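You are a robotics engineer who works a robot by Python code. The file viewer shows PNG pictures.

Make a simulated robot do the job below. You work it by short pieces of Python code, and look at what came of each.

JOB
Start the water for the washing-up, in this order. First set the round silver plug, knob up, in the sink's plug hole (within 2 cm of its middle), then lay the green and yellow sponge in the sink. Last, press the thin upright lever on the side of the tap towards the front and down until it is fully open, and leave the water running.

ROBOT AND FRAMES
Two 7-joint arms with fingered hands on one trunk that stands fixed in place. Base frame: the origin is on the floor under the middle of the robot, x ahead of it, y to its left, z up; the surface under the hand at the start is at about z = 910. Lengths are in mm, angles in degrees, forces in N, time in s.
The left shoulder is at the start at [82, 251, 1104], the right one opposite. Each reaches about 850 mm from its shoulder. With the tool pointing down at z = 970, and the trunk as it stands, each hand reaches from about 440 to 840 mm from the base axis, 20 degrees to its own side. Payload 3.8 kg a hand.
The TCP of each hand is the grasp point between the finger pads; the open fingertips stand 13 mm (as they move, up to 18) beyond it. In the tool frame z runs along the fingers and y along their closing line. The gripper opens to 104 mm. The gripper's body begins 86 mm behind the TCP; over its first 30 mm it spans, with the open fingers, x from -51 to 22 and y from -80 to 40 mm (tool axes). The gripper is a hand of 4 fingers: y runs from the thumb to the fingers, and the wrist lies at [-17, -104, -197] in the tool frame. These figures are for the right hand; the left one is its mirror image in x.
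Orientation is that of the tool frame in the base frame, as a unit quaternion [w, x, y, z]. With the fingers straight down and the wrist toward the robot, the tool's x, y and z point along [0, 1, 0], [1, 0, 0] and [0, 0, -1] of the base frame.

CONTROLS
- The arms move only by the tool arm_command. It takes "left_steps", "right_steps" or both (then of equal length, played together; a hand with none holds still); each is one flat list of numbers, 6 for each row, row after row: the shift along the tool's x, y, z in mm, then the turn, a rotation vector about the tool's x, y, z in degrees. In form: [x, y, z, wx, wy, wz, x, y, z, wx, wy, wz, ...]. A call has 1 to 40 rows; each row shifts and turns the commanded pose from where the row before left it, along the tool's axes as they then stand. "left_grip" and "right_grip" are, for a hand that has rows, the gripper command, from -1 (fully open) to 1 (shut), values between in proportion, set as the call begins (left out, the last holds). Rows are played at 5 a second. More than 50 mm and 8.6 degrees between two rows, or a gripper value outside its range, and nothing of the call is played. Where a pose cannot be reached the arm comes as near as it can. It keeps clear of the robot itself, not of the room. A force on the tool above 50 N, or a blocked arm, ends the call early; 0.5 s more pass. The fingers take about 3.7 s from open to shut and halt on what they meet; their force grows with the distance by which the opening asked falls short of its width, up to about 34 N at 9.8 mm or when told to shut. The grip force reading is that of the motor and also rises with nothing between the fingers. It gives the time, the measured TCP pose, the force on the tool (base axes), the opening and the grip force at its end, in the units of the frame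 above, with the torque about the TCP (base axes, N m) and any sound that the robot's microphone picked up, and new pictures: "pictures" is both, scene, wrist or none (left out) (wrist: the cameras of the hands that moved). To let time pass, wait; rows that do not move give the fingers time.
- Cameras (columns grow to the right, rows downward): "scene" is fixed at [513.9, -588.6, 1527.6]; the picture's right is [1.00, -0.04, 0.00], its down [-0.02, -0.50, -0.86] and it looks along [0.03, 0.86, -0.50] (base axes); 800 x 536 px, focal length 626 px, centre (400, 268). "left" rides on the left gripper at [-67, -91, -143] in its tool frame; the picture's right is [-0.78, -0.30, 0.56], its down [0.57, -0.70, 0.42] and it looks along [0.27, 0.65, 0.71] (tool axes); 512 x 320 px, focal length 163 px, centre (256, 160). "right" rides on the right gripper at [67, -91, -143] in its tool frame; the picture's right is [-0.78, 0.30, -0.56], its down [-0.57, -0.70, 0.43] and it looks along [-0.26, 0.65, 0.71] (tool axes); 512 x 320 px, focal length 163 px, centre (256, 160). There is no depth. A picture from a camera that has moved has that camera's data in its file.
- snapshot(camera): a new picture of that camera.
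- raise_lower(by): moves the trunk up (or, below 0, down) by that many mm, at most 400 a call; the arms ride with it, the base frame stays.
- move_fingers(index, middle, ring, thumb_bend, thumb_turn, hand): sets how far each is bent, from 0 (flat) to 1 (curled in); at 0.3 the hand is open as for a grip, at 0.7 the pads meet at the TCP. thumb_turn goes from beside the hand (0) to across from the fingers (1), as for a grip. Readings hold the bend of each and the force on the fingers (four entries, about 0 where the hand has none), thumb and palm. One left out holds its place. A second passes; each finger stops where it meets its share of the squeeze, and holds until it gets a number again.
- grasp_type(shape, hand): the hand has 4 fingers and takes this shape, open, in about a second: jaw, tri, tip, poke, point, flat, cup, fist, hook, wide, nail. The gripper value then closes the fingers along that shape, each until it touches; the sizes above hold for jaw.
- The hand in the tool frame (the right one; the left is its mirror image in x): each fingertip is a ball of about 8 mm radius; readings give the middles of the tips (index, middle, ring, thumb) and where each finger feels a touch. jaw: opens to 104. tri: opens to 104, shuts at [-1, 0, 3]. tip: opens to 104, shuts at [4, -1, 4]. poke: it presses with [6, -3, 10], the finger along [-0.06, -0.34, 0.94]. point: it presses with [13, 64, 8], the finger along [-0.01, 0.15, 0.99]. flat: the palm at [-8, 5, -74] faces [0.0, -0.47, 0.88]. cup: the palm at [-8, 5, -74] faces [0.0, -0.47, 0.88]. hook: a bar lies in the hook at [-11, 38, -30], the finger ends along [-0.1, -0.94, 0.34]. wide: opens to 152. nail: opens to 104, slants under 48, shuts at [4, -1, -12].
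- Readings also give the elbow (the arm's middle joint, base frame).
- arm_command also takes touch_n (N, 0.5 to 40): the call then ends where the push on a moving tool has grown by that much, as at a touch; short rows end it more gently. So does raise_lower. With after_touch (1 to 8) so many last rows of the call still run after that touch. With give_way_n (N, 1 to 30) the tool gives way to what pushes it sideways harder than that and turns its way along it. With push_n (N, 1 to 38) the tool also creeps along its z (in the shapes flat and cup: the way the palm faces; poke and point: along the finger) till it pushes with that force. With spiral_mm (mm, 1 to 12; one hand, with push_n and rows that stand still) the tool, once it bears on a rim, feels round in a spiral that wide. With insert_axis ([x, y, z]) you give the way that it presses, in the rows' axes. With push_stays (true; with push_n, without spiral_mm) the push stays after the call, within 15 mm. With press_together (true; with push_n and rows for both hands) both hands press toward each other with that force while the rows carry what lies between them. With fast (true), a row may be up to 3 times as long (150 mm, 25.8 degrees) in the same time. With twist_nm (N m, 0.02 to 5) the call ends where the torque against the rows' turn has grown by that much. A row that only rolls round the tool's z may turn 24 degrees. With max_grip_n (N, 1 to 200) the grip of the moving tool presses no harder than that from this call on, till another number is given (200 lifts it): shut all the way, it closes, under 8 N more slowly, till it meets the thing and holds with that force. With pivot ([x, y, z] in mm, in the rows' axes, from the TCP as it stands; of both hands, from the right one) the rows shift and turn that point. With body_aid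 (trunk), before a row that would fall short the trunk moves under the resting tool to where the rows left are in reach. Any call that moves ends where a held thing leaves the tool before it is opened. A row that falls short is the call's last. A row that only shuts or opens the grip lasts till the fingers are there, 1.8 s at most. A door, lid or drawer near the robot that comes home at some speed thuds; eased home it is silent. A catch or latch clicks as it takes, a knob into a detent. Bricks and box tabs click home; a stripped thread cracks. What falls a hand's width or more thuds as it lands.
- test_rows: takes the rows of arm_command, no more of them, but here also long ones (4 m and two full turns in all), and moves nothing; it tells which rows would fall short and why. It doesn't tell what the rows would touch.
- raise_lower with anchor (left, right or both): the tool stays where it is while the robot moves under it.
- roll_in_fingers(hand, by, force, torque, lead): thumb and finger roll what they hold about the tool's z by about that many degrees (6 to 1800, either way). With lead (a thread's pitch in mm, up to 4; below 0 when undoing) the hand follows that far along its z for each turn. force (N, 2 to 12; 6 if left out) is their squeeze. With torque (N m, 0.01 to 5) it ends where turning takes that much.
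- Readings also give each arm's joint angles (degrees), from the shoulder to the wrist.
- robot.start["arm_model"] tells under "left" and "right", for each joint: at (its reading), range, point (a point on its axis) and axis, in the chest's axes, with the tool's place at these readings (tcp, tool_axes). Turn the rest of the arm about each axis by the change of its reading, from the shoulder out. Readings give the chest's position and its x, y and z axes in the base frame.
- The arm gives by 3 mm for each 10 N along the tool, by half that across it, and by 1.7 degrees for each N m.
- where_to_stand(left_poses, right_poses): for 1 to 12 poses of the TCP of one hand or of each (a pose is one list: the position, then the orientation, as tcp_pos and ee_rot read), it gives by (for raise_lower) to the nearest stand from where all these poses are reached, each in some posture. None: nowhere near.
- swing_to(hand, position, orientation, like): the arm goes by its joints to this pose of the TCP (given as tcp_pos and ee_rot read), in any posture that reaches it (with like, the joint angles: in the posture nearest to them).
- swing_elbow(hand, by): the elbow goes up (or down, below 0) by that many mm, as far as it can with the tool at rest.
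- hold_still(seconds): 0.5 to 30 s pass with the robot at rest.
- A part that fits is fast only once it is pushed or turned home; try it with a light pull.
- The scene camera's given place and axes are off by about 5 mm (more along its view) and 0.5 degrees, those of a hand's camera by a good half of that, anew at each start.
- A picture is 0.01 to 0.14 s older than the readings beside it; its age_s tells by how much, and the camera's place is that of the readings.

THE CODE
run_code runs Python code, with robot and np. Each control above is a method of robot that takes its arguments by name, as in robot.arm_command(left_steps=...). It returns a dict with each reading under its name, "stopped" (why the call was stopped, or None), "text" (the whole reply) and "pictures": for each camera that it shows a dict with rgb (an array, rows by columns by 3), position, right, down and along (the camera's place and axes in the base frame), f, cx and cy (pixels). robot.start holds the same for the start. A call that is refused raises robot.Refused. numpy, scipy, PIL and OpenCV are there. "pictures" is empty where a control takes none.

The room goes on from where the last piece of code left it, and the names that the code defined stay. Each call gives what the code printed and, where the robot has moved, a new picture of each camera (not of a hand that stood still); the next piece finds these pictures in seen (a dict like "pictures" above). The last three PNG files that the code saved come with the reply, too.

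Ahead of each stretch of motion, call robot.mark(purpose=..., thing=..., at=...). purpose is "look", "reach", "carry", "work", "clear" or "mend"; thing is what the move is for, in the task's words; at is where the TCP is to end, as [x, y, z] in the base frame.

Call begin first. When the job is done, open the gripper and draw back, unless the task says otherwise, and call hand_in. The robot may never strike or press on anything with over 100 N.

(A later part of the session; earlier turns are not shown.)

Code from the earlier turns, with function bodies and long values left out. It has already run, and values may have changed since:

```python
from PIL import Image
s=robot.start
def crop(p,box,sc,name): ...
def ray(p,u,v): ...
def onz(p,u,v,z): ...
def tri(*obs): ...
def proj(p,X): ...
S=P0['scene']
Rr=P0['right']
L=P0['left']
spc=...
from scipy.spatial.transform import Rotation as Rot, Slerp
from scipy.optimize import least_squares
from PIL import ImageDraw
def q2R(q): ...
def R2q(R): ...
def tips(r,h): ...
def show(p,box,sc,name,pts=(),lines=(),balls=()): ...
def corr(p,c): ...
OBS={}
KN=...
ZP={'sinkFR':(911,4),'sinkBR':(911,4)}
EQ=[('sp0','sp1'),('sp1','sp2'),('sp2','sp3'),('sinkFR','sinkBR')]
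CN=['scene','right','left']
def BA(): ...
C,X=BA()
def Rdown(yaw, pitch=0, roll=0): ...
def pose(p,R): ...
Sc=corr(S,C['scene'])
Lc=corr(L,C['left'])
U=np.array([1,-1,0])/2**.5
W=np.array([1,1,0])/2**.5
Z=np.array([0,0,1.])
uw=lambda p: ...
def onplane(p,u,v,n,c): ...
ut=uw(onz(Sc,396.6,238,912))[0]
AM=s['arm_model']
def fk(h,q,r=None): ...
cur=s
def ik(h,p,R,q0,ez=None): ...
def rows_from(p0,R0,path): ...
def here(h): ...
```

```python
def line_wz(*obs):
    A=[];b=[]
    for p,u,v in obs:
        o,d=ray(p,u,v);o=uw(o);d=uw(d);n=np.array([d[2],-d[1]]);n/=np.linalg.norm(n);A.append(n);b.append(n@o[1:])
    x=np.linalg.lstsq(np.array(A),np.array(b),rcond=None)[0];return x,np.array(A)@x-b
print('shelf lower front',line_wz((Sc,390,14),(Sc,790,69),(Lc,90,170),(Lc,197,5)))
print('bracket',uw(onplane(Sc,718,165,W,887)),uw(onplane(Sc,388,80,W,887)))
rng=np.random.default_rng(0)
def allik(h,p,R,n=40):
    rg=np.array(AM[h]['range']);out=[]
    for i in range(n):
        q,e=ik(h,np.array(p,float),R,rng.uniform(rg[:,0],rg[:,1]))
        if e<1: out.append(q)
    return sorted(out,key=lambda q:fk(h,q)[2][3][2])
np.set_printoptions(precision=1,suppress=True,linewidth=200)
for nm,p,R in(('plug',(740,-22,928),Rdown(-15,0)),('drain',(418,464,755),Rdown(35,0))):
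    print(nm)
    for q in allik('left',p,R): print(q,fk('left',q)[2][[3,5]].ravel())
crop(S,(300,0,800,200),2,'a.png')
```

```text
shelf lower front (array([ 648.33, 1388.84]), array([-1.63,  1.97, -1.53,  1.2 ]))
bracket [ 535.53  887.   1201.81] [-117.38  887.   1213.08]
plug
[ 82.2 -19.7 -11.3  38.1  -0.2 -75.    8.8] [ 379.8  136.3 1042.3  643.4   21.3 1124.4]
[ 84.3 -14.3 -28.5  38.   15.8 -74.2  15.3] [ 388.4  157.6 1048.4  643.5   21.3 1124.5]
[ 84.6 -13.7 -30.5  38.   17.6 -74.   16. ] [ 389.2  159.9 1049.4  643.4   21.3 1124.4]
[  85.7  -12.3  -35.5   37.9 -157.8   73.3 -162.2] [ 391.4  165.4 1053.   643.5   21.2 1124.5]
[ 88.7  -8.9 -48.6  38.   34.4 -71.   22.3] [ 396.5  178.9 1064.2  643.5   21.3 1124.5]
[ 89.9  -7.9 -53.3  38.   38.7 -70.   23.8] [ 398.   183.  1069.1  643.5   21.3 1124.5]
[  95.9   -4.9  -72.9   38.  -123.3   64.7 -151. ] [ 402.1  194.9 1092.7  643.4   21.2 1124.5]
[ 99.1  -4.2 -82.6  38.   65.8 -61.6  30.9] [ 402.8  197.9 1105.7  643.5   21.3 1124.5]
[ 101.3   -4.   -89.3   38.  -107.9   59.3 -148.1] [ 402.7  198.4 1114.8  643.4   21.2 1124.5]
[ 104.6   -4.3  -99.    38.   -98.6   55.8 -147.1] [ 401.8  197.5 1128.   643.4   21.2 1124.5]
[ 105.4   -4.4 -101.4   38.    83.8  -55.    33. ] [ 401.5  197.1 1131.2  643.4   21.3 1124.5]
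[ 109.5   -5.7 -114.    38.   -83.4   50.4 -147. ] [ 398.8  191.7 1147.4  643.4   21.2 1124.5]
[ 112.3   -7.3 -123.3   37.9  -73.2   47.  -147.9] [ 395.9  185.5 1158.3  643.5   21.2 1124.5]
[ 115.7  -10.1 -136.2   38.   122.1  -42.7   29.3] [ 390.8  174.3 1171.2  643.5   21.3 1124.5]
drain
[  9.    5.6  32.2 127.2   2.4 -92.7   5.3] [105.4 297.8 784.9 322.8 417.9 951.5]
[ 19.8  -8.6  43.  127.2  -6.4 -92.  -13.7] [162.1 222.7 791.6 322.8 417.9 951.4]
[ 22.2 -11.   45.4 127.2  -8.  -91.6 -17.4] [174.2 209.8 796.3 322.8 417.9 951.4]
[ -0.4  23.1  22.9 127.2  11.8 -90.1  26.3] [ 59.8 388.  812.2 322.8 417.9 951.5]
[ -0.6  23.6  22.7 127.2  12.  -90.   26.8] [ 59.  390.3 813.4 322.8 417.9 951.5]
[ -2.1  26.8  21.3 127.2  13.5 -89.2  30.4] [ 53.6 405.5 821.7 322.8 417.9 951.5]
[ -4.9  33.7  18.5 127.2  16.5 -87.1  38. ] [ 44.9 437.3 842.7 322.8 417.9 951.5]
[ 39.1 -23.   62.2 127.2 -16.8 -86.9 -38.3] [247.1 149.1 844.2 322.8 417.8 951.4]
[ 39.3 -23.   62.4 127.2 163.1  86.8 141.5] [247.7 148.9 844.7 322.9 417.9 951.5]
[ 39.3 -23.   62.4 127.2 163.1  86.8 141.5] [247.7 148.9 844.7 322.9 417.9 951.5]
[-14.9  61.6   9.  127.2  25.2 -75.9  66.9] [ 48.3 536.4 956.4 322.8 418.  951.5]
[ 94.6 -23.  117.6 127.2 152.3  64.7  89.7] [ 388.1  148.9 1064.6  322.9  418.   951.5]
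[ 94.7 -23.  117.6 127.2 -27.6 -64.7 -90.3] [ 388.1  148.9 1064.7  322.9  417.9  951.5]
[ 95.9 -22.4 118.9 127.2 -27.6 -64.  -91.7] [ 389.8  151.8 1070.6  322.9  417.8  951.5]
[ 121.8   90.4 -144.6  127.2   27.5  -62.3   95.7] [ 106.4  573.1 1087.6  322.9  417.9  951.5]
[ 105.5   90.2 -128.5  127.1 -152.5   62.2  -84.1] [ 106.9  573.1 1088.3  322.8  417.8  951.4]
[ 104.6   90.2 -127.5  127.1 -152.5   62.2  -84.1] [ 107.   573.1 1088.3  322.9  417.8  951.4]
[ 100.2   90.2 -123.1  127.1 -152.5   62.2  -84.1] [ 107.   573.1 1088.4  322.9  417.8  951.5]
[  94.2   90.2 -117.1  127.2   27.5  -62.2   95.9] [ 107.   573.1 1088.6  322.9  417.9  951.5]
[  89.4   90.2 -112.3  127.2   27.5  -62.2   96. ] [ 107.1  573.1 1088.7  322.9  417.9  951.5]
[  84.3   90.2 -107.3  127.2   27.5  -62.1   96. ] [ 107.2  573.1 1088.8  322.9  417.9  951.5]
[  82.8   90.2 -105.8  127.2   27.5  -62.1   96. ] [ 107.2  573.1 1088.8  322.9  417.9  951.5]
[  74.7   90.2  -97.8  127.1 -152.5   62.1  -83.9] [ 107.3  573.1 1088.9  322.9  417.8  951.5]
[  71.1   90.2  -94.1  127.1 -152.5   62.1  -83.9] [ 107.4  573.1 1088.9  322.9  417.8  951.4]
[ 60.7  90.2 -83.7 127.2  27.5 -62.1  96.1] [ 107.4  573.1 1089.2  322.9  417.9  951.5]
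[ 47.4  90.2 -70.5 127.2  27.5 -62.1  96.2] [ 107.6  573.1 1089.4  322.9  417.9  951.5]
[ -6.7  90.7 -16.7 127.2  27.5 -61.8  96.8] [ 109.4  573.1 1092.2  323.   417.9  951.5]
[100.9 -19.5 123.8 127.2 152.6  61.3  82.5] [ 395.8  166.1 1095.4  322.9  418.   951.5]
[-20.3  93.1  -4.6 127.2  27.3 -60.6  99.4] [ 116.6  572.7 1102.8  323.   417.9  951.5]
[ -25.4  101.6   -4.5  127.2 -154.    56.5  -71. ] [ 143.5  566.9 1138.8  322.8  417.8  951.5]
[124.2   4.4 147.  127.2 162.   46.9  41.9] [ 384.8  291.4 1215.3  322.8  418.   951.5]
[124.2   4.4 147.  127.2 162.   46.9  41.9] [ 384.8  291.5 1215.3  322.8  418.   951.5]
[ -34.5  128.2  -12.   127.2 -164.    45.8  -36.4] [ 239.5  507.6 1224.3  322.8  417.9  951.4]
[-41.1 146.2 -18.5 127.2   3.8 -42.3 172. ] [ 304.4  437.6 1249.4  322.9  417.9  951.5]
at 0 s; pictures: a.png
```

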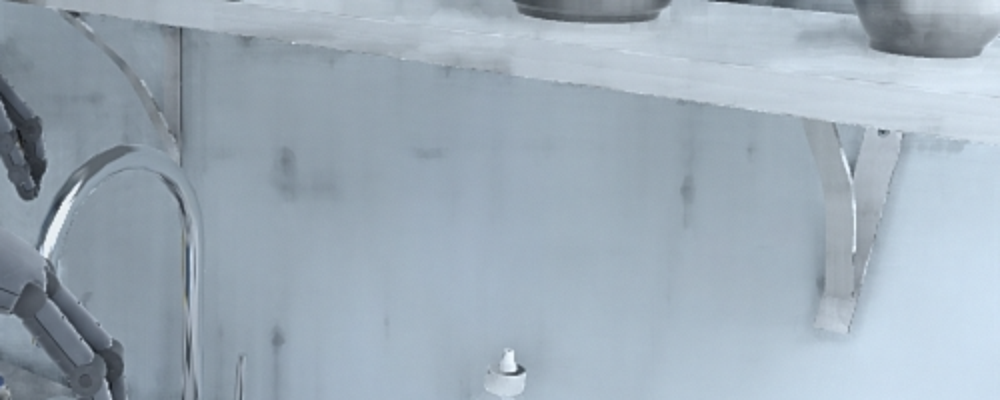

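```python
xyz=lambda u,w,z: U*u+W*w+Z*z
TAP=[xyz(-27,815,z) for z in np.arange(910,1165,15)]+[xyz(-27,722+93*np.cos(a),1165+93*np.sin(a)) for a in np.linspace(0,np.pi,20)]+[xyz(-27,629,z) for z in(1150,1135,1120,1105)]
TAP=np.array(TAP)
def seg(a,b,r,n=6): return [(a+(b-a)*t,r) for t in np.linspace(0,1,n)]
def body(h,q,r=None,closed=False):
    p,R,pts=fk(h,q,r);m=np.array([1 if h=='right' else -1,1,1.]);T=lambda v:p+R@(np.array(v)*m)
    o=15 if closed else 60
    B={'upper':seg(pts[2],pts[3],55),'fore':seg(pts[3],pts[5],52,8),'wrist':seg(pts[5],T((-15,-55,-125)),40,4),
       'palm':seg(T((5,-40,-105)),T((5,20,-75)),20,3)+seg(T((-32,-40,-105)),T((-32,20,-75)),20,3),
       'cam':[(T((67,-91,-143)),25)],
       'fing':sum([seg(T((x,25,-70)),T((x,o/2+32,-35)),11,3)+seg(T((x,o/2+32,-35)),T((x,o,3)),9,3) for x in(12,-35)],[])+seg(T((0,-45,-80)),T((0,-o,2)),11,5)}
    return B
def denv(x):
    u,w,z=uw(x);d={}
    ins=min(u+254,183-u,w-420,763-w)
    d['counter']=(min(np.hypot(ins,max(z-912,0)),z-735) if ins>0 else np.hypot(max(276-w,0),max(z-912,0)))
    d['wall']=887-w
    d['shelf']=np.hypot(max(648-w,0),max(1389-z,0))
    d['tap']=np.linalg.norm(TAP-x,axis=1).min()-13
    d['bottle']=np.hypot(max(np.hypot(u-301,w-850)-40,0),max(z-1130,0))
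    d['jug']=np.hypot(max(np.hypot(u-558,w-724)-75,0),max(z-1130,0))
    return d
def clear(q,r=None,closed=False,n=3,skip=()):
    r=r or cur;B=body('left',q,r,closed);RB=sum(body('right',r['right_joint angles'],r).values(),[]);out={}
    for k,v in B.items():
        if k in skip: continue
        for x,rad in v:
            d=denv(x);d['right']=min(np.linalg.norm(x-y)-ry for y,ry in RB)
            for e,val in d.items():
                if e not in out or val-rad<out[e][0]: out[e]=(round(val-rad),k)
    return sorted([(v[0],e,v[1]) for e,v in out.items()])[:n]
q0=np.array(s['left_joint angles'])
for tgt,yaw,pit,ez in(((715,0,985),-15,0,1110),((620,170,1030),-10,0,1110),((520,280,1080),-5,0,1110)):
    q1,e=ik('left',np.array(tgt),Rdown(yaw,pit),[95,10,-80,60,65,-62,30],ez);print(tgt,q1,e)
    for t in np.linspace(0,1,11):
        q=q0+(q1-q0)*t;print('  ',fk('left',q)[0],clear(q))
```

```text
(715, 0, 985) [ 99.1   3.6 -71.3  54.2  57.9 -73.8  34.3] 0.004399653229463917
   [ 360.6  420.5 1269.9] [(30, 'tap', 'fing'), (54, 'shelf', 'palm'), (178, 'counter', 'upper')]
   [ 388.9  482.1 1234.4] [(-13, 'tap', 'fing'), (24, 'shelf', 'wrist'), (160, 'counter', 'upper')]
   [ 428.2  519.7 1179.9] [(-13, 'shelf', 'fore'), (9, 'tap', 'fing'), (129, 'wall', 'fing')]
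   [ 478.9  525.1 1116.8] [(6, 'tap', 'fing'), (57, 'shelf', 'fore'), (87, 'wall', 'fing')]
   [ 536.9  496.  1056.4] [(-8, 'tap', 'cam'), (67, 'wall', 'fing'), (84, 'counter', 'upper')]
   [ 594.6  435.9 1007.5] [(4, 'tap', 'fore'), (52, 'counter', 'fing'), (68, 'wall', 'fing')]
   [644.1 353.3 974.5] [(-31, 'tap', 'fore'), (18, 'counter', 'fing'), (53, 'bottle', 'fing')]
   [680.2 259.2 957.7] [(3, 'counter', 'fing'), (4, 'tap', 'fore'), (57, 'bottle', 'fing')]
   [702.1 164.4 954.8] [(6, 'counter', 'fing'), (51, 'tap', 'upper'), (58, 'jug', 'fing')]
   [712.3  76.9 964. ] [(25, 'counter', 'fing'), (38, 'jug', 'fing'), (92, 'tap', 'upper')]
   [715.   0. 985.] [(60, 'counter', 'fing'), (63, 'right', 'fore'), (72, 'jug', 'fing')]
(620, 170, 1030) [ 98.4  37.6 -66.6  96.9  64.7 -87.   44.6] 0.007520971969958191
   [ 360.6  420.5 1269.9] [(30, 'tap', 'fing'), (54, 'shelf', 'palm'), (178, 'counter', 'upper')]
   [ 374.9  463.6 1235.5] [(2, 'tap', 'fing'), (45, 'shelf', 'wrist'), (165, 'counter', 'upper')]
   [ 396.2  489.3 1193.4] [(-10, 'tap', 'fing'), (17, 'shelf', 'fore'), (152, 'counter', 'upper')]
   [ 424.8  495.7 1149.2] [(2, 'tap', 'palm'), (10, 'shelf', 'fore'), (141, 'counter', 'upper')]
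   [ 459.3  482.6 1107.9] [(2, 'tap', 'fing'), (43, 'shelf', 'fore'), (131, 'counter', 'upper')]
   [ 496.6  451.8 1073.7] [(-15, 'tap', 'wrist'), (77, 'shelf', 'fore'), (111, 'counter', 'upper')]
   [ 533.   406.5 1048.7] [(-60, 'tap', 'fore'), (98, 'counter', 'upper'), (100, 'shelf', 'fore')]
   [ 565.   351.1 1033.3] [(-50, 'tap', 'fore'), (92, 'counter', 'fing'), (112, 'shelf', 'fore')]
   [ 590.5  290.2 1026.3] [(-17, 'tap', 'fore'), (87, 'counter', 'fing'), (117, 'bottle', 'fing')]
   [ 608.6  228.5 1025.8] [(3, 'tap', 'fore'), (93, 'counter', 'fing'), (132, 'shelf', 'fore')]
   [ 620.  170. 1030.] [(12, 'tap', 'upper'), (78, 'right', 'cam'), (105, 'counter', 'fing')]
(520, 280, 1080) [ 96.4  57.9 -52.2 115.9  74.8 -98.4  45.8] 0.009826624281819055
   [ 360.6  420.5 1269.9] [(30, 'tap', 'fing'), (54, 'shelf', 'palm'), (178, 'counter', 'upper')]
   [ 364.1  451.9 1240.9] [(4, 'tap', 'fing'), (60, 'shelf', 'wrist'), (168, 'counter', 'upper')]
   [ 372.6  471.4 1208.4] [(-16, 'tap', 'fing'), (51, 'shelf', 'wrist'), (158, 'counter', 'upper')]
   [ 386.5  478.5 1175.6] [(-13, 'tap', 'fing'), (34, 'shelf', 'fore'), (149, 'counter', 'upper')]
   [ 404.9  473.5 1145.2] [(-16, 'tap', 'palm'), (31, 'shelf', 'fore'), (141, 'counter', 'upper')]
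   [ 426.6  457.5 1119.5] [(-21, 'tap', 'palm'), (42, 'shelf', 'fore'), (134, 'counter', 'upper')]
   [ 449.6  432.1 1099.7] [(-17, 'tap', 'wrist'), (56, 'shelf', 'fore'), (130, 'counter', 'upper')]
   [ 471.9  399.4 1086.5] [(-18, 'tap', 'wrist'), (70, 'shelf', 'fore'), (123, 'counter', 'upper')]
   [ 491.8  361.6 1079.5] [(21, 'tap', 'fore'), (84, 'shelf', 'fore'), (124, 'counter', 'upper')]
   [ 508.   321.  1077.7] [(28, 'tap', 'fore'), (101, 'shelf', 'fore'), (130, 'counter', 'upper')]
   [ 520.  280. 1080.] [(34, 'tap', 'fore'), (125, 'shelf', 'fore'), (135, 'counter', 'upper')]
at 0 s; pictures: none, as the robot has not moved
```

```python
import time
r=robot.test_rows(left_steps=[-50,0,50,0,0,0]);print({k:v for k,v in r.items() if k!='pictures'})
t=time.time()
for z in(1150,1350,1550):
    for x in(780,840,880,920,960):
        r=robot.where_to_stand(left_poses=[pose((x,251,z),Rdown(0,55))]);print(z,x,r['text'],round(time.time()-t))
print({k:v for k,v in r.items() if k!='pictures'})
```

```text
{'stopped': None, 'text': 'every row is in reach\nleft fingertips at the last pose, as now bent (base frame): [[421.0, 359.0, 1216.0], [422.0, 382.0, 1215.0], [422.0, 406.0, 1219.0], [302.0, 371.0, 1218.0]]', 'every row is in reach': '', 'left fingertips at the last pose, as now bent (base frame)': [[421.0, 359.0, 1216.0], [422.0, 382.0, 1215.0], [422.0, 406.0, 1219.0], [302.0, 371.0, 1218.0]]}
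1150 780 by: 0.0 0
1150 840 by: -100.0 0
1150 880 by: -100.0 0
1150 920 by: None 0
1150 960 by: None 1
1350 780 by: 100.0 1
1350 840 by: 200.0 1
1350 880 by: None 1
1350 920 by: None 1
1350 960 by: None 1
1550 780 by: 400.0 1
1550 840 by: None 1
1550 880 by: None 2
1550 920 by: None 2
1550 960 by: None 2
{'stopped': None, 'text': 'by: None', 'by': None}
at 0 s; pictures: scene
```

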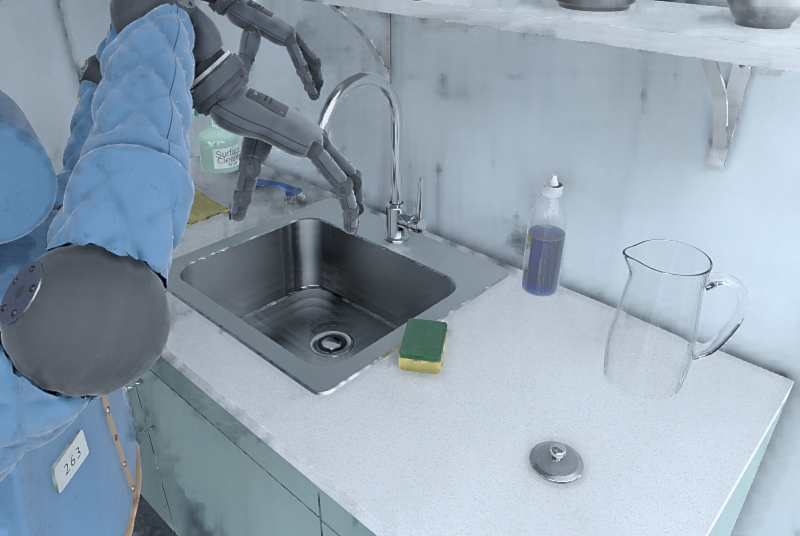

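```python
for z in(950,1050,1150,1250,1350,1450,1550,1650):
    lo,hi=700,1000;last=None
    for i in range(7):
        x=(lo+hi)/2
        r=robot.where_to_stand(left_poses=[pose((x,235,z),Rdown(0,55))])
        if r['by'] is None: hi=x
        else: lo=x;last=r['by']
    print(z,round(lo),last)
```

```text
950 974 -200.0
1050 951 -200.0
1150 909 -200.0
1250 869 0.0
1350 841 200.0
1450 831 300.0
1550 829 400.0
1650 808 400.0
at 0 s; pictures: scene
```

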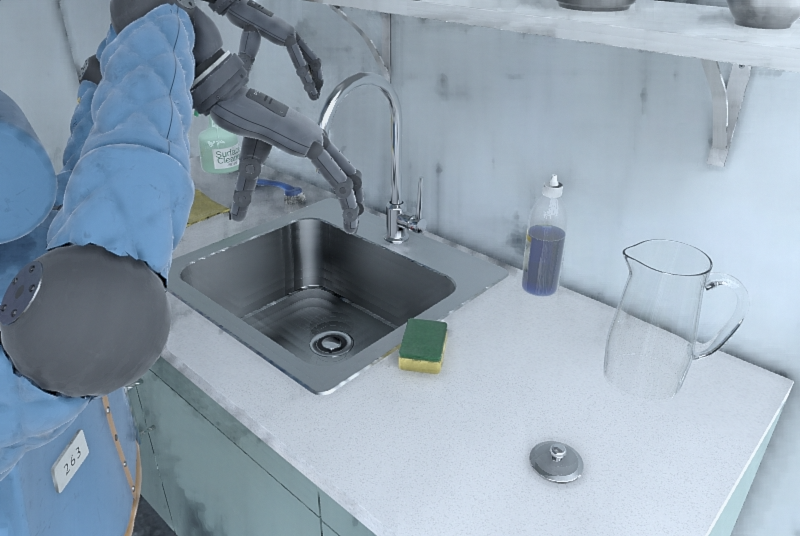

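```python
def _rod(a,th):
    K=np.array([[0,-a[2],a[1]],[a[2],0,-a[0]],[-a[1],a[0],0]]);return np.eye(3)+np.sin(th)*K+(1-np.cos(th))*K@K
_A={h:(np.array(AM[h]['point']),np.array(AM[h]['axis'])/np.linalg.norm(AM[h]['axis'],axis=1)[:,None],np.array(AM[h]['at']),np.array(AM[h]['tcp']),np.array(AM[h]['tool_axes']).T) for h in AM}
def fk(h,q,r=None):
    r=r or cur;P,A,at,tcp,TA=_A[h];Rm=np.eye(3);t=np.zeros(3);pts=[];dq=np.radians(np.array(q)-at)
    for i in range(7):
        pts.append(Rm@P[i]+t);Ri=_rod(A[i],dq[i]);t=t+Rm@(P[i]-Ri@P[i]);Rm=Rm@Ri
    Cx=np.array(r['chest axes']).T;c=np.array(r['chest position'])
    return Cx@(Rm@tcp+t)+c,Cx@Rm@TA,np.array(pts)@Cx.T+c
def handmodel(o):
    A=np.array;B={'wrist':seg(A((-17,-104,-197.)),A((-15,-55,-125)),40,4),'palm':seg(A((5,-40,-105.)),A((5,20,-75)),20,3)+seg(A((-32,-40,-105.)),A((-32,20,-75)),20,3),'cam':[(A((67,-91,-143.)),25)],
      'fing':sum([seg(A((x,25,-70.)),A((x,o/2+32,-35)),11,3)+seg(A((x,o/2+32,-35)),A((x,o,3)),9,3) for x in(12,-35)],[])+seg(A((0,-45,-80.)),A((0,-o,2)),11,5)}
    return A([x for v in B.values() for x,_ in v]),A([x for v in B.values() for _,x in v]),[k for k,v in B.items() for _ in v]
HM={60:handmodel(60),35:handmodel(35),15:handmodel(15)}
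def spheres(h,q,r=None,o=60):
    p,R,pts=fk(h,q,r);H,hr,hn=HM[o];t=np.linspace(0,1,7)[:,None]
    X=np.vstack([pts[2]+(pts[3]-pts[2])*t,pts[3]+(pts[5]-pts[3])*t,p+(H*[1 if h=='right' else -1,1,1])@R.T])
    return X,np.concatenate([[58]*7,[55]*7,hr]),['upper']*7+['fore']*7+hn
def clr(q,r=None,o=60,nofing=False):
    r=r or cur;X,rad,nm=spheres('left',q,r,o);Y,ry,_=spheres('right',r['right_joint angles'],r)
    u,w,z=X@U,X@W,X[:,2];mx=lambda a:np.maximum(a,0)
    ins=np.min([u+254,183-u,w-420,763-w],axis=0)
    d=dict(counter=np.where(ins>0,np.minimum(np.hypot(ins,mx(z-912)),z-735),np.where((w>276)&(z<912),z-912,np.hypot(mx(276-w),mx(z-912)))),wall=887-w,shelf=np.hypot(mx(648-w),mx(1389-z)),
      tap=np.linalg.norm(X[:,None]-TAP,axis=2).min(1)-13,bottle=np.hypot(mx(np.hypot(u-301,w-850)-40),mx(z-1130)),jug=np.hypot(mx(np.hypot(u-558,w-724)-75),mx(z-1130)),
      right=(np.linalg.norm(X[:,None]-Y,axis=2)-ry).min(1))
    out=[]
    for k,v in d.items():
        v=v-rad
        if nofing: v=np.where(np.array(nm)=='fing',999,v)
        i=v.argmin();out.append((round(float(v[i]),1),k,nm[i]))
    return sorted(out)
from scipy.optimize import differential_evolution
rg=np.array(AM['left']['range'])
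def swing_eval(qa,qb,n=13,r=None):
    ts=np.linspace(0,1,n);Q=qa+(qb-qa)*ts[:,None];P=np.array([fk('left',q,r)[0] for q in Q])
    c=[clr(q,r)[0][0] for q in Q[1:]];d=P[-1]-P[0];tt=np.clip((P-P[0])@d/(d@d),0,1)
    return min(c),np.linalg.norm(P-P[0]-tt[:,None]*d,axis=1).max(),min(P[0,2],P[-1,2])-P[:,2].min(),np.linalg.norm(np.diff(P,axis=0),axis=1).sum()
goal=np.array([725,-10,975.]);Rg=Rdown(-15)
def cost1(qb):
    c,dev,sink,ln=swing_eval(q0,qb,11);p,R,pts=fk('left',qb)
    head=np.degrees(np.arctan2(pts[3][1]-251,pts[3][0]-83))
    return -min(c,55)*10+max(dev-170,0)*3+max(sink-30,0)*5+(ln+np.linalg.norm(p-goal))*.5+np.degrees(Rot.from_matrix(R@Rg.T).magnitude())*2+max(head-15,0)*10+max(975-p[2],0)*3
t=time.time()
o=differential_evolution(cost1,[(20,130),(-20,70),(-110,30),(40,140),(-30,130),(-110,0),(-40,100)],maxiter=40,popsize=10,seed=1,polish=False)
print(time.time()-t,o.x,o.fun,swing_eval(q0,o.x))
for t in np.linspace(0,1,11):
    q=q0+(o.x-q0)*t;print('  ',fk('left',q)[0],fk('left',q)[2][3],clr(q)[:3])
print(fk('left',o.x)[1])
```

```text
18.028773307800293 [  92.    12.7   27.7  139.9  128.4 -109.7   84. ] 306.44955154745173 (29.7, np.float64(28.49853597601525), np.float64(1.4100089836001644), np.float64(323.0815555021796))
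   [ 360.6  420.5 1269.9] [  59.9  532.7 1261.5] [(29.9, 'tap', 'fing'), (53.6, 'shelf', 'palm'), (175.2, 'counter', 'upper')]
   [ 345.4  413.5 1254.9] [  64.1  556.4 1209.1] [(30.8, 'tap', 'fing'), (73.7, 'shelf', 'palm'), (158.6, 'counter', 'upper')]
   [ 333.6  398.5 1242.8] [  81.4  570.  1157.3] [(41.4, 'tap', 'fing'), (92.5, 'shelf', 'fore'), (142.4, 'counter', 'upper')]
   [ 323.2  377.  1234.8] [ 110.6  573.2 1110.2] [(62.0, 'tap', 'fing'), (90.4, 'shelf', 'fore'), (127.9, 'counter', 'upper')]
   [ 312.4  350.7 1231. ] [ 149.8  565.7 1071.2] [(84.6, 'tap', 'fing'), (93.9, 'shelf', 'fore'), (101.2, 'counter', 'upper')]
   [ 299.3  321.3 1230.9] [ 195.9  548.  1043.2] [(73.3, 'counter', 'upper'), (102.9, 'shelf', 'fore'), (113.1, 'tap', 'palm')]
   [ 282.7  290.3 1233.1] [ 245.2  520.4 1028. ] [(72.3, 'counter', 'upper'), (115.4, 'shelf', 'fore'), (126.6, 'tap', 'fore')]
   [ 261.9  259.2 1236.1] [ 293.7  484.1 1026.2] [(80.7, 'counter', 'upper'), (81.5, 'tap', 'fore'), (130.5, 'shelf', 'fore')]
   [ 236.8  229.4 1238. ] [ 337.2  440.  1037.2] [(43.0, 'tap', 'upper'), (87.8, 'counter', 'upper'), (130.7, 'right', 'fing')]
   [ 208.1  201.7 1237.2] [ 372.2  389.8 1059.3] [(31.2, 'tap', 'upper'), (101.5, 'counter', 'upper'), (123.4, 'right', 'fing')]
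   [ 176.9  177.  1232.2] [ 395.6  334.9 1089.8] [(62.2, 'tap', 'upper'), (120.9, 'counter', 'upper'), (131.2, 'right', 'fing')]
[[ 0.8  0.5 -0.3]
 [ 0.2 -0.7 -0.7]
 [-0.5  0.5 -0.7]]
at 0 s; pictures: none, as the robot has not moved
```

```python
goal=np.array([728,-15,985.]);Rg=Rdown(-15)
cands=[ik('left',goal,Rg,[85,-5,q3,45,-q3*.8,-75,20])[0] for q3 in(-20,-30,-45,-60)]
for q in cands: print(q,fk('left',q)[2][3],clr(q)[:3])
def cost2(qa,qb):
    Q=np.vstack([q0+(qa-q0)*np.linspace(0,1,7)[:,None],qa+(qb-qa)*np.linspace(0,1,11)[1:,None]])
    F=[fk('left',q) for q in Q];P=np.array([f[0] for f in F])
    c=np.array([clr(q)[0][0] for q in Q]);want=np.array([29,36,48]+[58]*14)
    rot=sum(np.degrees(Rot.from_matrix(a[1].T@b[1]).magnitude()) for a,b in zip(F,F[1:]))
    ln=np.linalg.norm(np.diff(P,axis=0),axis=1).sum()
    return np.maximum(want-c,0).max()*12+ln*.6+rot*1.2+np.abs(np.diff(Q,axis=0)).sum()*.3+max(min(P[6,2],P[-1,2])-P[6:,2].min()-20,0)*5+max(330-P[6,0],0)*2
best={}
for k in(0,1,2):
    qb=cands[k]
    o=differential_evolution(cost2,[(-20,110),(0,110),(-90,60),(80,138),(0,130),(-108,-30),(-20,100)],args=(qb,),maxiter=50,popsize=10,seed=1,polish=False)
    best[k]=o.x;print(k,o.x,o.fun,swing_eval(q0,o.x),swing_eval(o.x,qb))
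    for a,b in((q0,o.x),(o.x,qb)):
        for t in np.linspace(0,1,9)[1:]:
            q=a+(b-a)*t;f=fk('left',q);print('  ',f[0],f[1][:,2].round(2).tolist(),f[2][3],clr(q)[:2])
```

```text
[ 87.  -13.5 -26.1  44.4  15.7 -82.9  15. ] [ 392.2  162.8 1062.7] [(59.9, 'right', 'fore'), (60.0, 'counter', 'fing'), (72.6, 'jug', 'fing')]
[ 88.6 -10.8 -33.8  44.4  23.2 -81.8  18.3] [ 395.9  174.2 1068.8] [(60.0, 'counter', 'fing'), (60.2, 'right', 'fore'), (72.6, 'jug', 'fing')]
[ 91.6  -7.2 -45.4  44.4  34.3 -79.3  22.8] [ 400.4  189.5 1081.1] [(59.5, 'right', 'fore'), (60.0, 'counter', 'fing'), (72.6, 'jug', 'fing')]
[ 95.3  -4.2 -57.1  44.4  45.4 -76.1  26.7] [ 403.4  202.1 1096.6] [(57.8, 'right', 'fore'), (60.0, 'counter', 'fing'), (72.6, 'jug', 'fing')]
0 [  81.7   19.6   35.7  138.    94.2 -105.4    2.8] 1130.67673457584 (23.3, np.float64(47.2682060398287), np.float64(44.22581858936519), np.float64(242.48903905301617)) (46.0, np.float64(153.29684681682164), np.float64(0.0), np.float64(676.6012833647168))
   [ 350.8  428.7 1252.9] [0.1, -0.07, -0.99] [  67.   559.3 1200.8] [(24.1, 'tap', 'fing'), (66.4, 'shelf', 'palm')]
   [ 348.3  425.6 1237.9] [0.21, -0.14, -0.97] [  89.9  572.2 1141.1] [(25.5, 'tap', 'fing'), (81.5, 'shelf', 'palm')]
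   [ 351.1  412.  1228.1] [0.32, -0.21, -0.92] [ 127.2  571.  1088.2] [(40.3, 'tap', 'fing'), (93.7, 'shelf', 'fore')]
   [ 356.1  389.3 1225.7] [0.43, -0.28, -0.86] [ 175.2  555.6 1046.6] [(69.1, 'tap', 'fing'), (76.6, 'counter', 'upper')]
   [ 359.8  359.1 1231.6] [0.53, -0.36, -0.77] [ 229.5  526.9 1019.8] [(58.3, 'counter', 'upper'), (103.3, 'tap', 'fing')]
   [ 358.8  323.4 1245.4] [0.62, -0.44, -0.65] [ 284.5  485.9 1009.4] [(69.5, 'counter', 'upper'), (94.6, 'tap', 'fore')]
   [ 350.   284.2 1265.3] [0.68, -0.52, -0.51] [ 334.6  434.5 1015.5] [(55.3, 'tap', 'fore'), (73.5, 'counter', 'upper')]
   [ 331.4  243.7 1288.7] [0.71, -0.6, -0.36] [ 374.3  375.1 1035.9] [(47.9, 'tap', 'fore'), (85.2, 'counter', 'upper')]
   [ 392.1  232.6 1316.9] [0.58, -0.7, -0.42] [ 384.4  350.  1038.6] [(48.8, 'tap', 'fore'), (85.0, 'counter', 'upper')]
   [ 464.9  204.9 1325.2] [0.45, -0.75, -0.49] [ 392.4  324.  1041.6] [(46.4, 'tap', 'fore'), (71.2, 'shelf', 'fore')]
   [ 539.7  161.7 1309.7] [0.34, -0.75, -0.57] [ 398.2  297.4 1044.9] [(48.7, 'shelf', 'fore'), (70.0, 'tap', 'fore')]
   [ 606.9  109.1 1270. ] [0.24, -0.7, -0.67] [ 401.6  270.3 1048.4] [(48.2, 'shelf', 'fore'), (86.0, 'counter', 'upper')]
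   [ 660.    56.4 1209.6] [0.15, -0.6, -0.78] [ 402.8  243.1 1052. ] [(68.8, 'right', 'cam'), (69.3, 'shelf', 'fore')]
   [ 696.5   13.5 1135.4] [0.08, -0.45, -0.89] [ 401.5  215.9 1055.7] [(51.2, 'right', 'cam'), (86.6, 'counter', 'upper')]
   [ 717.8  -11.6 1057. ] [0.03, -0.25, -0.97] [ 398.   189.1 1059.3] [(57.8, 'right', 'fore'), (75.5, 'jug', 'fing')]
   [728. -15. 985.] [0.0, -0.0, -1.0] [ 392.2  162.8 1062.7] [(59.9, 'right', 'fore'), (60.0, 'counter', 'fing')]
1 [  76.7   24.8   29.4  137.4  100.4 -102.8   11.2] 1137.7368347555885 (19.2, np.float64(56.1471570672951), np.float64(43.380267690079336), np.float64(261.0115881785646)) (42.1, np.float64(142.62275400431886), np.float64(0.0), np.float64(641.1032595313334))
   [ 352.7  426.  1248.9] [0.08, -0.08, -0.99] [  67.   558.3 1203.9] [(20.2, 'tap', 'fing'), (69.1, 'shelf', 'palm')]
   [ 351.1  419.7 1230.1] [0.15, -0.16, -0.97] [  87.9  571.5 1146.9] [(21.2, 'tap', 'fing'), (87.6, 'shelf', 'fore')]
   [ 353.8  402.8 1216.6] [0.23, -0.24, -0.94] [ 121.4  572.  1095.1] [(38.5, 'tap', 'fing'), (86.5, 'shelf', 'fore')]
   [ 357.9  376.8 1210.2] [0.31, -0.32, -0.9] [ 164.8  559.6 1052.5] [(71.0, 'tap', 'fing'), (82.5, 'counter', 'upper')]
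   [ 360.4  343.4 1211.7] [0.39, -0.39, -0.83] [ 214.7  534.9 1022.2] [(55.6, 'counter', 'upper'), (98.6, 'tap', 'palm')]
   [ 358.1  304.8 1220.6] [0.46, -0.47, -0.75] [ 266.5  498.9 1006.1] [(66.3, 'counter', 'upper'), (106.1, 'tap', 'fore')]
   [ 348.4  263.1 1235.4] [0.52, -0.54, -0.66] [ 315.7  452.9 1004.6] [(66.0, 'counter', 'upper'), (68.0, 'tap', 'fore')]
   [ 329.4  220.7 1253.6] [0.56, -0.62, -0.55] [ 357.6  398.8 1016.7] [(50.1, 'tap', 'fore'), (72.2, 'counter', 'upper')]
   [ 389.7  208.  1284.1] [0.42, -0.71, -0.56] [ 371.5  372.7 1021.2] [(43.5, 'tap', 'fore'), (73.3, 'counter', 'upper')]
   [ 460.8  180.4 1293.8] [0.3, -0.75, -0.59] [ 383.   345.5 1026.6] [(42.2, 'tap', 'fore'), (75.0, 'shelf', 'fore')]
   [ 533.1  138.8 1280.1] [0.21, -0.75, -0.63] [ 392.   317.4 1032.7] [(56.7, 'shelf', 'fore'), (68.4, 'tap', 'fore')]
   [ 598.1   89.1 1243.2] [0.13, -0.7, -0.71] [ 398.3  288.7 1039.5] [(59.6, 'shelf', 'fore'), (80.5, 'counter', 'upper')]
   [ 650.2   40.3 1187. ] [0.07, -0.6, -0.8] [ 401.8  259.8 1046.7] [(55.7, 'right', 'cam'), (82.2, 'shelf', 'fore')]
   [ 687.6    2.3 1118.6] [0.02, -0.45, -0.89] [ 402.6  230.9 1054.1] [(50.2, 'right', 'cam'), (86.8, 'counter', 'upper')]
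   [ 712.2  -17.4 1047.7] [0.0, -0.25, -0.97] [ 400.6  202.2 1061.6] [(58.8, 'right', 'fore'), (83.2, 'jug', 'fing')]
   [728. -15. 985.] [0.0, -0.0, -1.0] [ 395.9  174.2 1068.8] [(60.0, 'counter', 'fing'), (60.2, 'right', 'fore')]
2 [ 70.1  30.6  22.2 136.5 104.4 -96.2  23.6] 1145.0174603045664 (14.5, np.float64(63.08807829283376), np.float64(31.424209332575174), np.float64(286.6456942458682)) (34.8, np.float64(123.39667456309373), np.float64(0.0), np.float64(600.2399779774221))
   [ 357.1  423.3 1244.9] [0.05, -0.1, -0.99] [  67.3  557.1 1207.4] [(15.4, 'tap', 'fing'), (71.0, 'shelf', 'palm')]
   [ 358.6  414.  1222.7] [0.11, -0.2, -0.97] [  86.1  570.6 1153.4] [(16.2, 'tap', 'fing'), (79.5, 'shelf', 'fore')]
   [ 362.7  393.6 1206. ] [0.15, -0.29, -0.94] [ 115.4  572.8 1103. ] [(37.9, 'tap', 'fing'), (76.9, 'shelf', 'fore')]
   [ 366.9  363.8 1196.5] [0.2, -0.38, -0.9] [ 153.5  563.5 1059.5] [(61.4, 'tap', 'palm'), (85.3, 'shelf', 'fore')]
   [ 368.2  326.8 1194.8] [0.24, -0.46, -0.86] [ 197.7  543.1 1025.5] [(56.0, 'counter', 'upper'), (84.9, 'tap', 'palm')]
   [ 363.8  284.9 1200.3] [0.27, -0.53, -0.8] [ 244.9  512.3 1003. ] [(53.8, 'counter', 'upper'), (108.2, 'tap', 'fore')]
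   [ 351.4  240.6 1211.5] [0.29, -0.6, -0.74] [291.4 472.1 992.7] [(56.5, 'counter', 'upper'), (78.9, 'tap', 'fore')]
   [ 329.5  196.5 1226. ] [0.3, -0.67, -0.68] [333.7 424.1 994.6] [(56.6, 'counter', 'upper'), (61.4, 'tap', 'fore')]
   [ 392.4  181.6 1253.4] [0.19, -0.74, -0.64] [ 352.7  397.5 1000.8] [(39.5, 'tap', 'fore'), (59.5, 'counter', 'upper')]
   [ 462.2  152.4 1259.9] [0.1, -0.77, -0.63] [ 369.1  369.4 1009. ] [(39.5, 'tap', 'fore'), (61.1, 'right', 'fing')]
   [ 530.7  110.6 1244.4] [0.03, -0.75, -0.66] [ 382.6  340.1 1018.9] [(61.3, 'right', 'fing'), (65.0, 'tap', 'fore')]
   [ 591.1   62.6 1208.3] [-0.01, -0.7, -0.71] [ 392.9  310.1 1030.2] [(75.8, 'counter', 'upper'), (78.0, 'right', 'fing')]
   [ 639.7   17.8 1155.9] [-0.04, -0.6, -0.8] [ 399.8  279.7 1042.5] [(39.4, 'right', 'cam'), (82.1, 'counter', 'upper')]
   [ 676.8  -14.1 1094.5] [-0.05, -0.45, -0.89] [ 403.4  249.3 1055.3] [(50.3, 'right', 'cam'), (90.6, 'counter', 'upper')]
   [ 705.   -26.  1033.8] [-0.04, -0.24, -0.97] [ 403.5  219.1 1068.3] [(60.0, 'right', 'fore'), (93.8, 'jug', 'fing')]
   [728. -15. 985.] [0.0, -0.0, -1.0] [ 400.4  189.5 1081.1] [(59.5, 'right', 'fore'), (60.0, 'counter', 'fing')]
at 0 s; pictures: none, as the robot has not moved
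```

```python
def cost3(x,qb,want0=50):
    Wp=[q0]+list(x.reshape(-1,7))+[qb];n=6 if len(Wp)>3 else 9
    Q=np.vstack([q0[None]]+[a+(b-a)*np.linspace(0,1,n+1)[1:,None] for a,b in zip(Wp,Wp[1:])])
    F=[fk('left',q) for q in Q];P=np.array([f[0] for f in F])
    c=np.array([clr(q)[0][0] for q in Q]);want=np.array([29,34,42]+[want0]*(len(Q)-3))
    rot=sum(np.degrees(np.arccos(np.clip((np.trace(a[1].T@b[1])-1)/2,-1,1))) for a,b in zip(F,F[1:]))
    ln=np.linalg.norm(np.diff(P,axis=0),axis=1).sum()
    return (np.maximum(want-c,0)**2).sum()*.6+ln*.6+rot*2+np.linalg.norm(np.diff(Q,axis=0),axis=1).sum()*.5
from scipy.optimize import minimize
def prt(Wp,n=8,r=None,o=60):
    for a,b in zip(Wp,Wp[1:]):
        print(b,np.array(swing_eval(a,b,r=r)))
        for t in np.linspace(0,1,n+1)[1:]:
            q=a+(b-a)*t;f=fk('left',q,r);print('  ',f[0],f[1][:,2].round(2).tolist(),f[2][3],clr(q,r,o)[:2])
sols=[]
for pa,qi,ez in(((440,280,1020),[45,55,-10,125,45,-105,50],990),((480,250,990),[50,45,-15,115,35,-105,40],990),((360,250,1100),[40,70,0,130,75,-100,50],1020)):
    qa,e=ik('left',np.array(pa),Rdown(-20),qi,ez);print('init',qa,e)
    o=minimize(cost3,qa,args=(cands[0],),method='L-BFGS-B',bounds=[(a+6,b-6) for a,b in rg],options=dict(eps=.5,maxiter=80))
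    o=minimize(cost3,o.x,args=(cands[0],),method='Powell',bounds=[(max(a+6,v-25),min(b-6,v+25)) for (a,b),v in zip(rg,o.x)],options=dict(maxfev=1500))
    print(o.fun);sols.append(o.x);prt([q0,o.x,cands[0]])
```

```text
init [  57.2   52.1   -9.7  133.9   73.6 -109.6   32.4] 0.003282859492081367
1311.935228261753
[ 70.2  29.4  18.3 137.8 127.7 -83.8  28.9] [ 23.6  57.1  19.2 331.2]
   [ 356.8  411.  1244.5] [0.04, -0.15, -0.99] [  67.7  557.4 1206.6] [(25.2, 'tap', 'fing'), (76.5, 'shelf', 'palm')]
   [ 354.7  389.3 1224.6] [0.07, -0.3, -0.95] [  87.2  570.9 1151.7] [(43.8, 'tap', 'fing'), (76.4, 'shelf', 'fore')]
   [ 351.1  357.7 1212.2] [0.08, -0.43, -0.9] [ 117.4  572.6 1100.7] [(73.0, 'tap', 'fing'), (74.7, 'shelf', 'fore')]
   [ 343.   319.2 1207.4] [0.07, -0.54, -0.84] [ 156.4  562.4 1056.8] [(85.1, 'shelf', 'fore'), (86.8, 'counter', 'upper')]
   [ 327.4  277.3 1209.3] [0.04, -0.62, -0.78] [ 201.4  540.8 1022.8] [(53.6, 'counter', 'upper'), (102.2, 'shelf', 'fore')]
   [ 302.7  235.5 1215.3] [-0.01, -0.69, -0.73] [ 249.2  508.6 1000.5] [(55.2, 'counter', 'upper'), (99.3, 'tap', 'fore')]
   [ 268.2  197.1 1222.3] [-0.07, -0.72, -0.69] [295.9 466.8 990.8] [(55.0, 'counter', 'upper'), (73.8, 'tap', 'fore')]
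   [ 224.8  165.1 1226.6] [-0.14, -0.73, -0.67] [338.  417.1 993.5] [(55.2, 'counter', 'upper'), (61.6, 'tap', 'fore')]
[ 87.  -13.5 -26.1  44.4  15.7 -82.9  15. ] [ 26.6 176.7   0.  724.5]
   [ 311.5  156.5 1274.5] [-0.13, -0.83, -0.54] [356.  388.  996.5] [(38.1, 'right', 'fing'), (44.4, 'tap', 'fore')]
   [ 407.5  137.4 1294.6] [-0.1, -0.88, -0.47] [ 371.2  357.5 1001.7] [(44.8, 'tap', 'fore'), (47.7, 'right', 'fing')]
   [ 502.3  106.  1284.6] [-0.06, -0.88, -0.48] [ 383.4  325.8 1008.8] [(54.5, 'right', 'fing'), (59.8, 'counter', 'upper')]
   [ 585.7   65.9 1246.6] [-0.02, -0.83, -0.55] [ 392.4  293.3 1017.6] [(59.3, 'right', 'fing'), (61.8, 'counter', 'upper')]
   [ 650.4   25.3 1186.8] [0.01, -0.73, -0.68] [ 397.8  260.4 1027.8] [(64.1, 'right', 'cam'), (66.4, 'counter', 'upper')]
   [ 693.8   -6.2 1115.2] [0.01, -0.56, -0.83] [ 399.6  227.5 1039. ] [(60.4, 'right', 'cam'), (71.1, 'counter', 'upper')]
   [ 717.9  -20.7 1043.7] [0.0, -0.31, -0.95] [ 397.7  194.8 1050.7] [(67.5, 'right', 'fore'), (79.2, 'jug', 'fing')]
   [728. -15. 985.] [0.0, -0.0, -1.0] [ 392.2  162.8 1062.7] [(59.9, 'right', 'fore'), (60.0, 'counter', 'fing')]
init [  60.1   50.1  -22.8  129.4   65.5 -102.2   32.9] 0.002563044835209989
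9361.07758425608
[  68.8   36.8  -24.6  136.8   67.2 -107.6   32. ] [-23.  139.2   9.  488. ]
   [ 367.9  448.9 1215.9] [-0.03, -0.05, -1.0] [  68.3  556.4 1209.6] [(-7.0, 'tap', 'fing'), (64.0, 'shelf', 'wrist')]
   [ 381.1  454.8 1161.3] [-0.06, -0.09, -0.99] [  87.   570.  1157.5] [(-0.2, 'tap', 'fing'), (46.9, 'shelf', 'fore')]
   [ 399.   439.4 1111.9] [-0.09, -0.11, -0.99] [ 115.4  572.8 1108.5] [(-19.4, 'tap', 'palm'), (59.2, 'shelf', 'fore')]
   [ 418.8  405.2 1072.3] [-0.1, -0.11, -0.99] [ 151.8  564.7 1065.6] [(-15.1, 'tap', 'palm'), (89.5, 'shelf', 'fore')]
   [ 437.   356.  1045.2] [-0.09, -0.09, -0.99] [ 194.   545.9 1031.1] [(22.2, 'tap', 'wrist'), (61.2, 'counter', 'upper')]
   [ 449.6  295.9 1031.4] [-0.04, -0.06, -1.0] [ 239.1  517.2 1006.9] [(46.0, 'tap', 'fore'), (52.9, 'counter', 'upper')]
   [ 453.   229.4 1029.8] [0.04, -0.04, -1.0] [284.  479.5 993.9] [(58.1, 'counter', 'upper'), (58.6, 'tap', 'fore')]
   [ 444.3  160.9 1038.1] [0.15, -0.02, -0.99] [325.3 434.1 992. ] [(56.0, 'counter', 'upper'), (69.7, 'tap', 'fore')]
[ 87.  -13.5 -26.1  44.4  15.7 -82.9  15. ] [ 37.6  86.7   0.  394.8]
   [ 502.2  141.2 1062.7] [0.15, -0.13, -0.98] [345.8 403.9 992.8] [(54.5, 'counter', 'upper'), (66.4, 'tap', 'fore')]
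   [ 557.2  123.5 1078.4] [0.15, -0.2, -0.97] [363.6 371.7 996.5] [(54.6, 'counter', 'upper'), (75.2, 'tap', 'fore')]
   [ 607.4  105.3 1083.9] [0.14, -0.24, -0.96] [ 378.1  338.1 1003. ] [(50.7, 'right', 'cam'), (56.7, 'counter', 'upper')]
   [ 651.    85.  1079.2] [0.12, -0.25, -0.96] [ 389.1  303.5 1011.9] [(37.6, 'right', 'cam'), (58.6, 'counter', 'upper')]
   [ 686.1   61.9 1065.1] [0.1, -0.24, -0.97] [ 396.2  268.2 1022.7] [(55.4, 'right', 'cam'), (63.1, 'counter', 'upper')]
   [ 711.    36.5 1043.3] [0.07, -0.19, -0.98] [ 399.1  232.7 1035.1] [(54.9, 'jug', 'fing'), (68.0, 'counter', 'upper')]
   [ 725.    10.2 1015.8] [0.03, -0.11, -0.99] [ 397.8  197.4 1048.6] [(56.2, 'jug', 'fing'), (65.3, 'right', 'fore')]
   [728. -15. 985.] [0.0, -0.0, -1.0] [ 392.2  162.8 1062.7] [(59.9, 'right', 'fore'), (60.0, 'counter', 'fing')]
init [  84.9   55.9  -18.8  139.5   97.1 -115.    54. ] 0.2586147700398752
1066.2359558099893
[ 140.5   55.3  -31.4  113.1  118.9 -109.    69.3] [ 34.9  38.7   4.3 290.1]
   [ 337.2  435.6 1268.3] [0.08, -0.18, -0.98] [  46.   552.2 1216.1] [(38.4, 'tap', 'fing'), (59.3, 'shelf', 'palm')]
   [ 324.8  435.4 1265.6] [0.14, -0.33, -0.93] [  52.9  565.4 1173.4] [(44.9, 'tap', 'fing'), (69.5, 'shelf', 'palm')]
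   [ 320.   421.  1268.1] [0.17, -0.46, -0.87] [  77.6  572.2 1141.5] [(51.5, 'tap', 'fing'), (79.2, 'shelf', 'palm')]
   [ 317.2  394.2 1278.7] [0.16, -0.54, -0.83] [ 113.9  572.2 1126.5] [(72.3, 'tap', 'fing'), (88.6, 'shelf', 'palm')]
   [ 310.2  357.8 1296.7] [0.15, -0.58, -0.8] [ 154.   565.4 1131.7] [(105.5, 'shelf', 'palm'), (113.1, 'tap', 'fing')]
   [ 295.   315.  1318.2] [0.14, -0.57, -0.81] [ 189.2  552.  1157.1] [(125.8, 'shelf', 'fore'), (141.3, 'counter', 'upper')]
   [ 270.3  269.  1337.7] [0.16, -0.51, -0.85] [ 211.6  532.4 1199.3] [(121.6, 'right', 'fing'), (139.4, 'shelf', 'fore')]
   [ 238.1  223.4 1350.3] [0.21, -0.41, -0.89] [ 215.1  507.  1251.8] [(82.2, 'right', 'fing'), (136.2, 'shelf', 'upper')]
[ 87.  -13.5 -26.1  44.4  15.7 -82.9  15. ] [ 45.7 210.    0.  823.8]
   [ 308.6  197.5 1390.8] [0.21, -0.49, -0.85] [ 261.   475.  1255.9] [(50.3, 'right', 'fing'), (107.8, 'tap', 'upper')]
   [ 391.4  171.4 1410.1] [0.21, -0.54, -0.81] [ 304.6  438.  1248.5] [(59.6, 'right', 'fing'), (67.8, 'tap', 'upper')]
   [ 481.4  144.4 1402.5] [0.22, -0.56, -0.8] [ 343.1  396.8 1230.9] [(46.0, 'tap', 'upper'), (77.1, 'right', 'fing')]
   [ 570.   115.7 1364.6] [0.21, -0.53, -0.82] [ 373.9  352.4 1204.5] [(55.4, 'tap', 'upper'), (83.8, 'shelf', 'fing')]
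   [ 647.2   84.9 1296.9] [0.19, -0.47, -0.86] [ 395.2  305.8 1171.7] [(66.0, 'shelf', 'palm'), (90.1, 'tap', 'upper')]
   [ 703.3   52.3 1204.5] [0.15, -0.36, -0.92] [ 405.6  257.9 1135.1] [(70.9, 'right', 'cam'), (79.0, 'shelf', 'fore')]
   [ 731.1   18.7 1096.7] [0.08, -0.2, -0.98] [ 404.5  209.9 1097.8] [(44.9, 'jug', 'fing'), (51.4, 'right', 'fore')]
   [728. -15. 985.] [0.0, -0.0, -1.0] [ 392.2  162.8 1062.7] [(59.9, 'right', 'fore'), (60.0, 'counter', 'fing')]
at 0 s; pictures: none, as the robot has not moved
```

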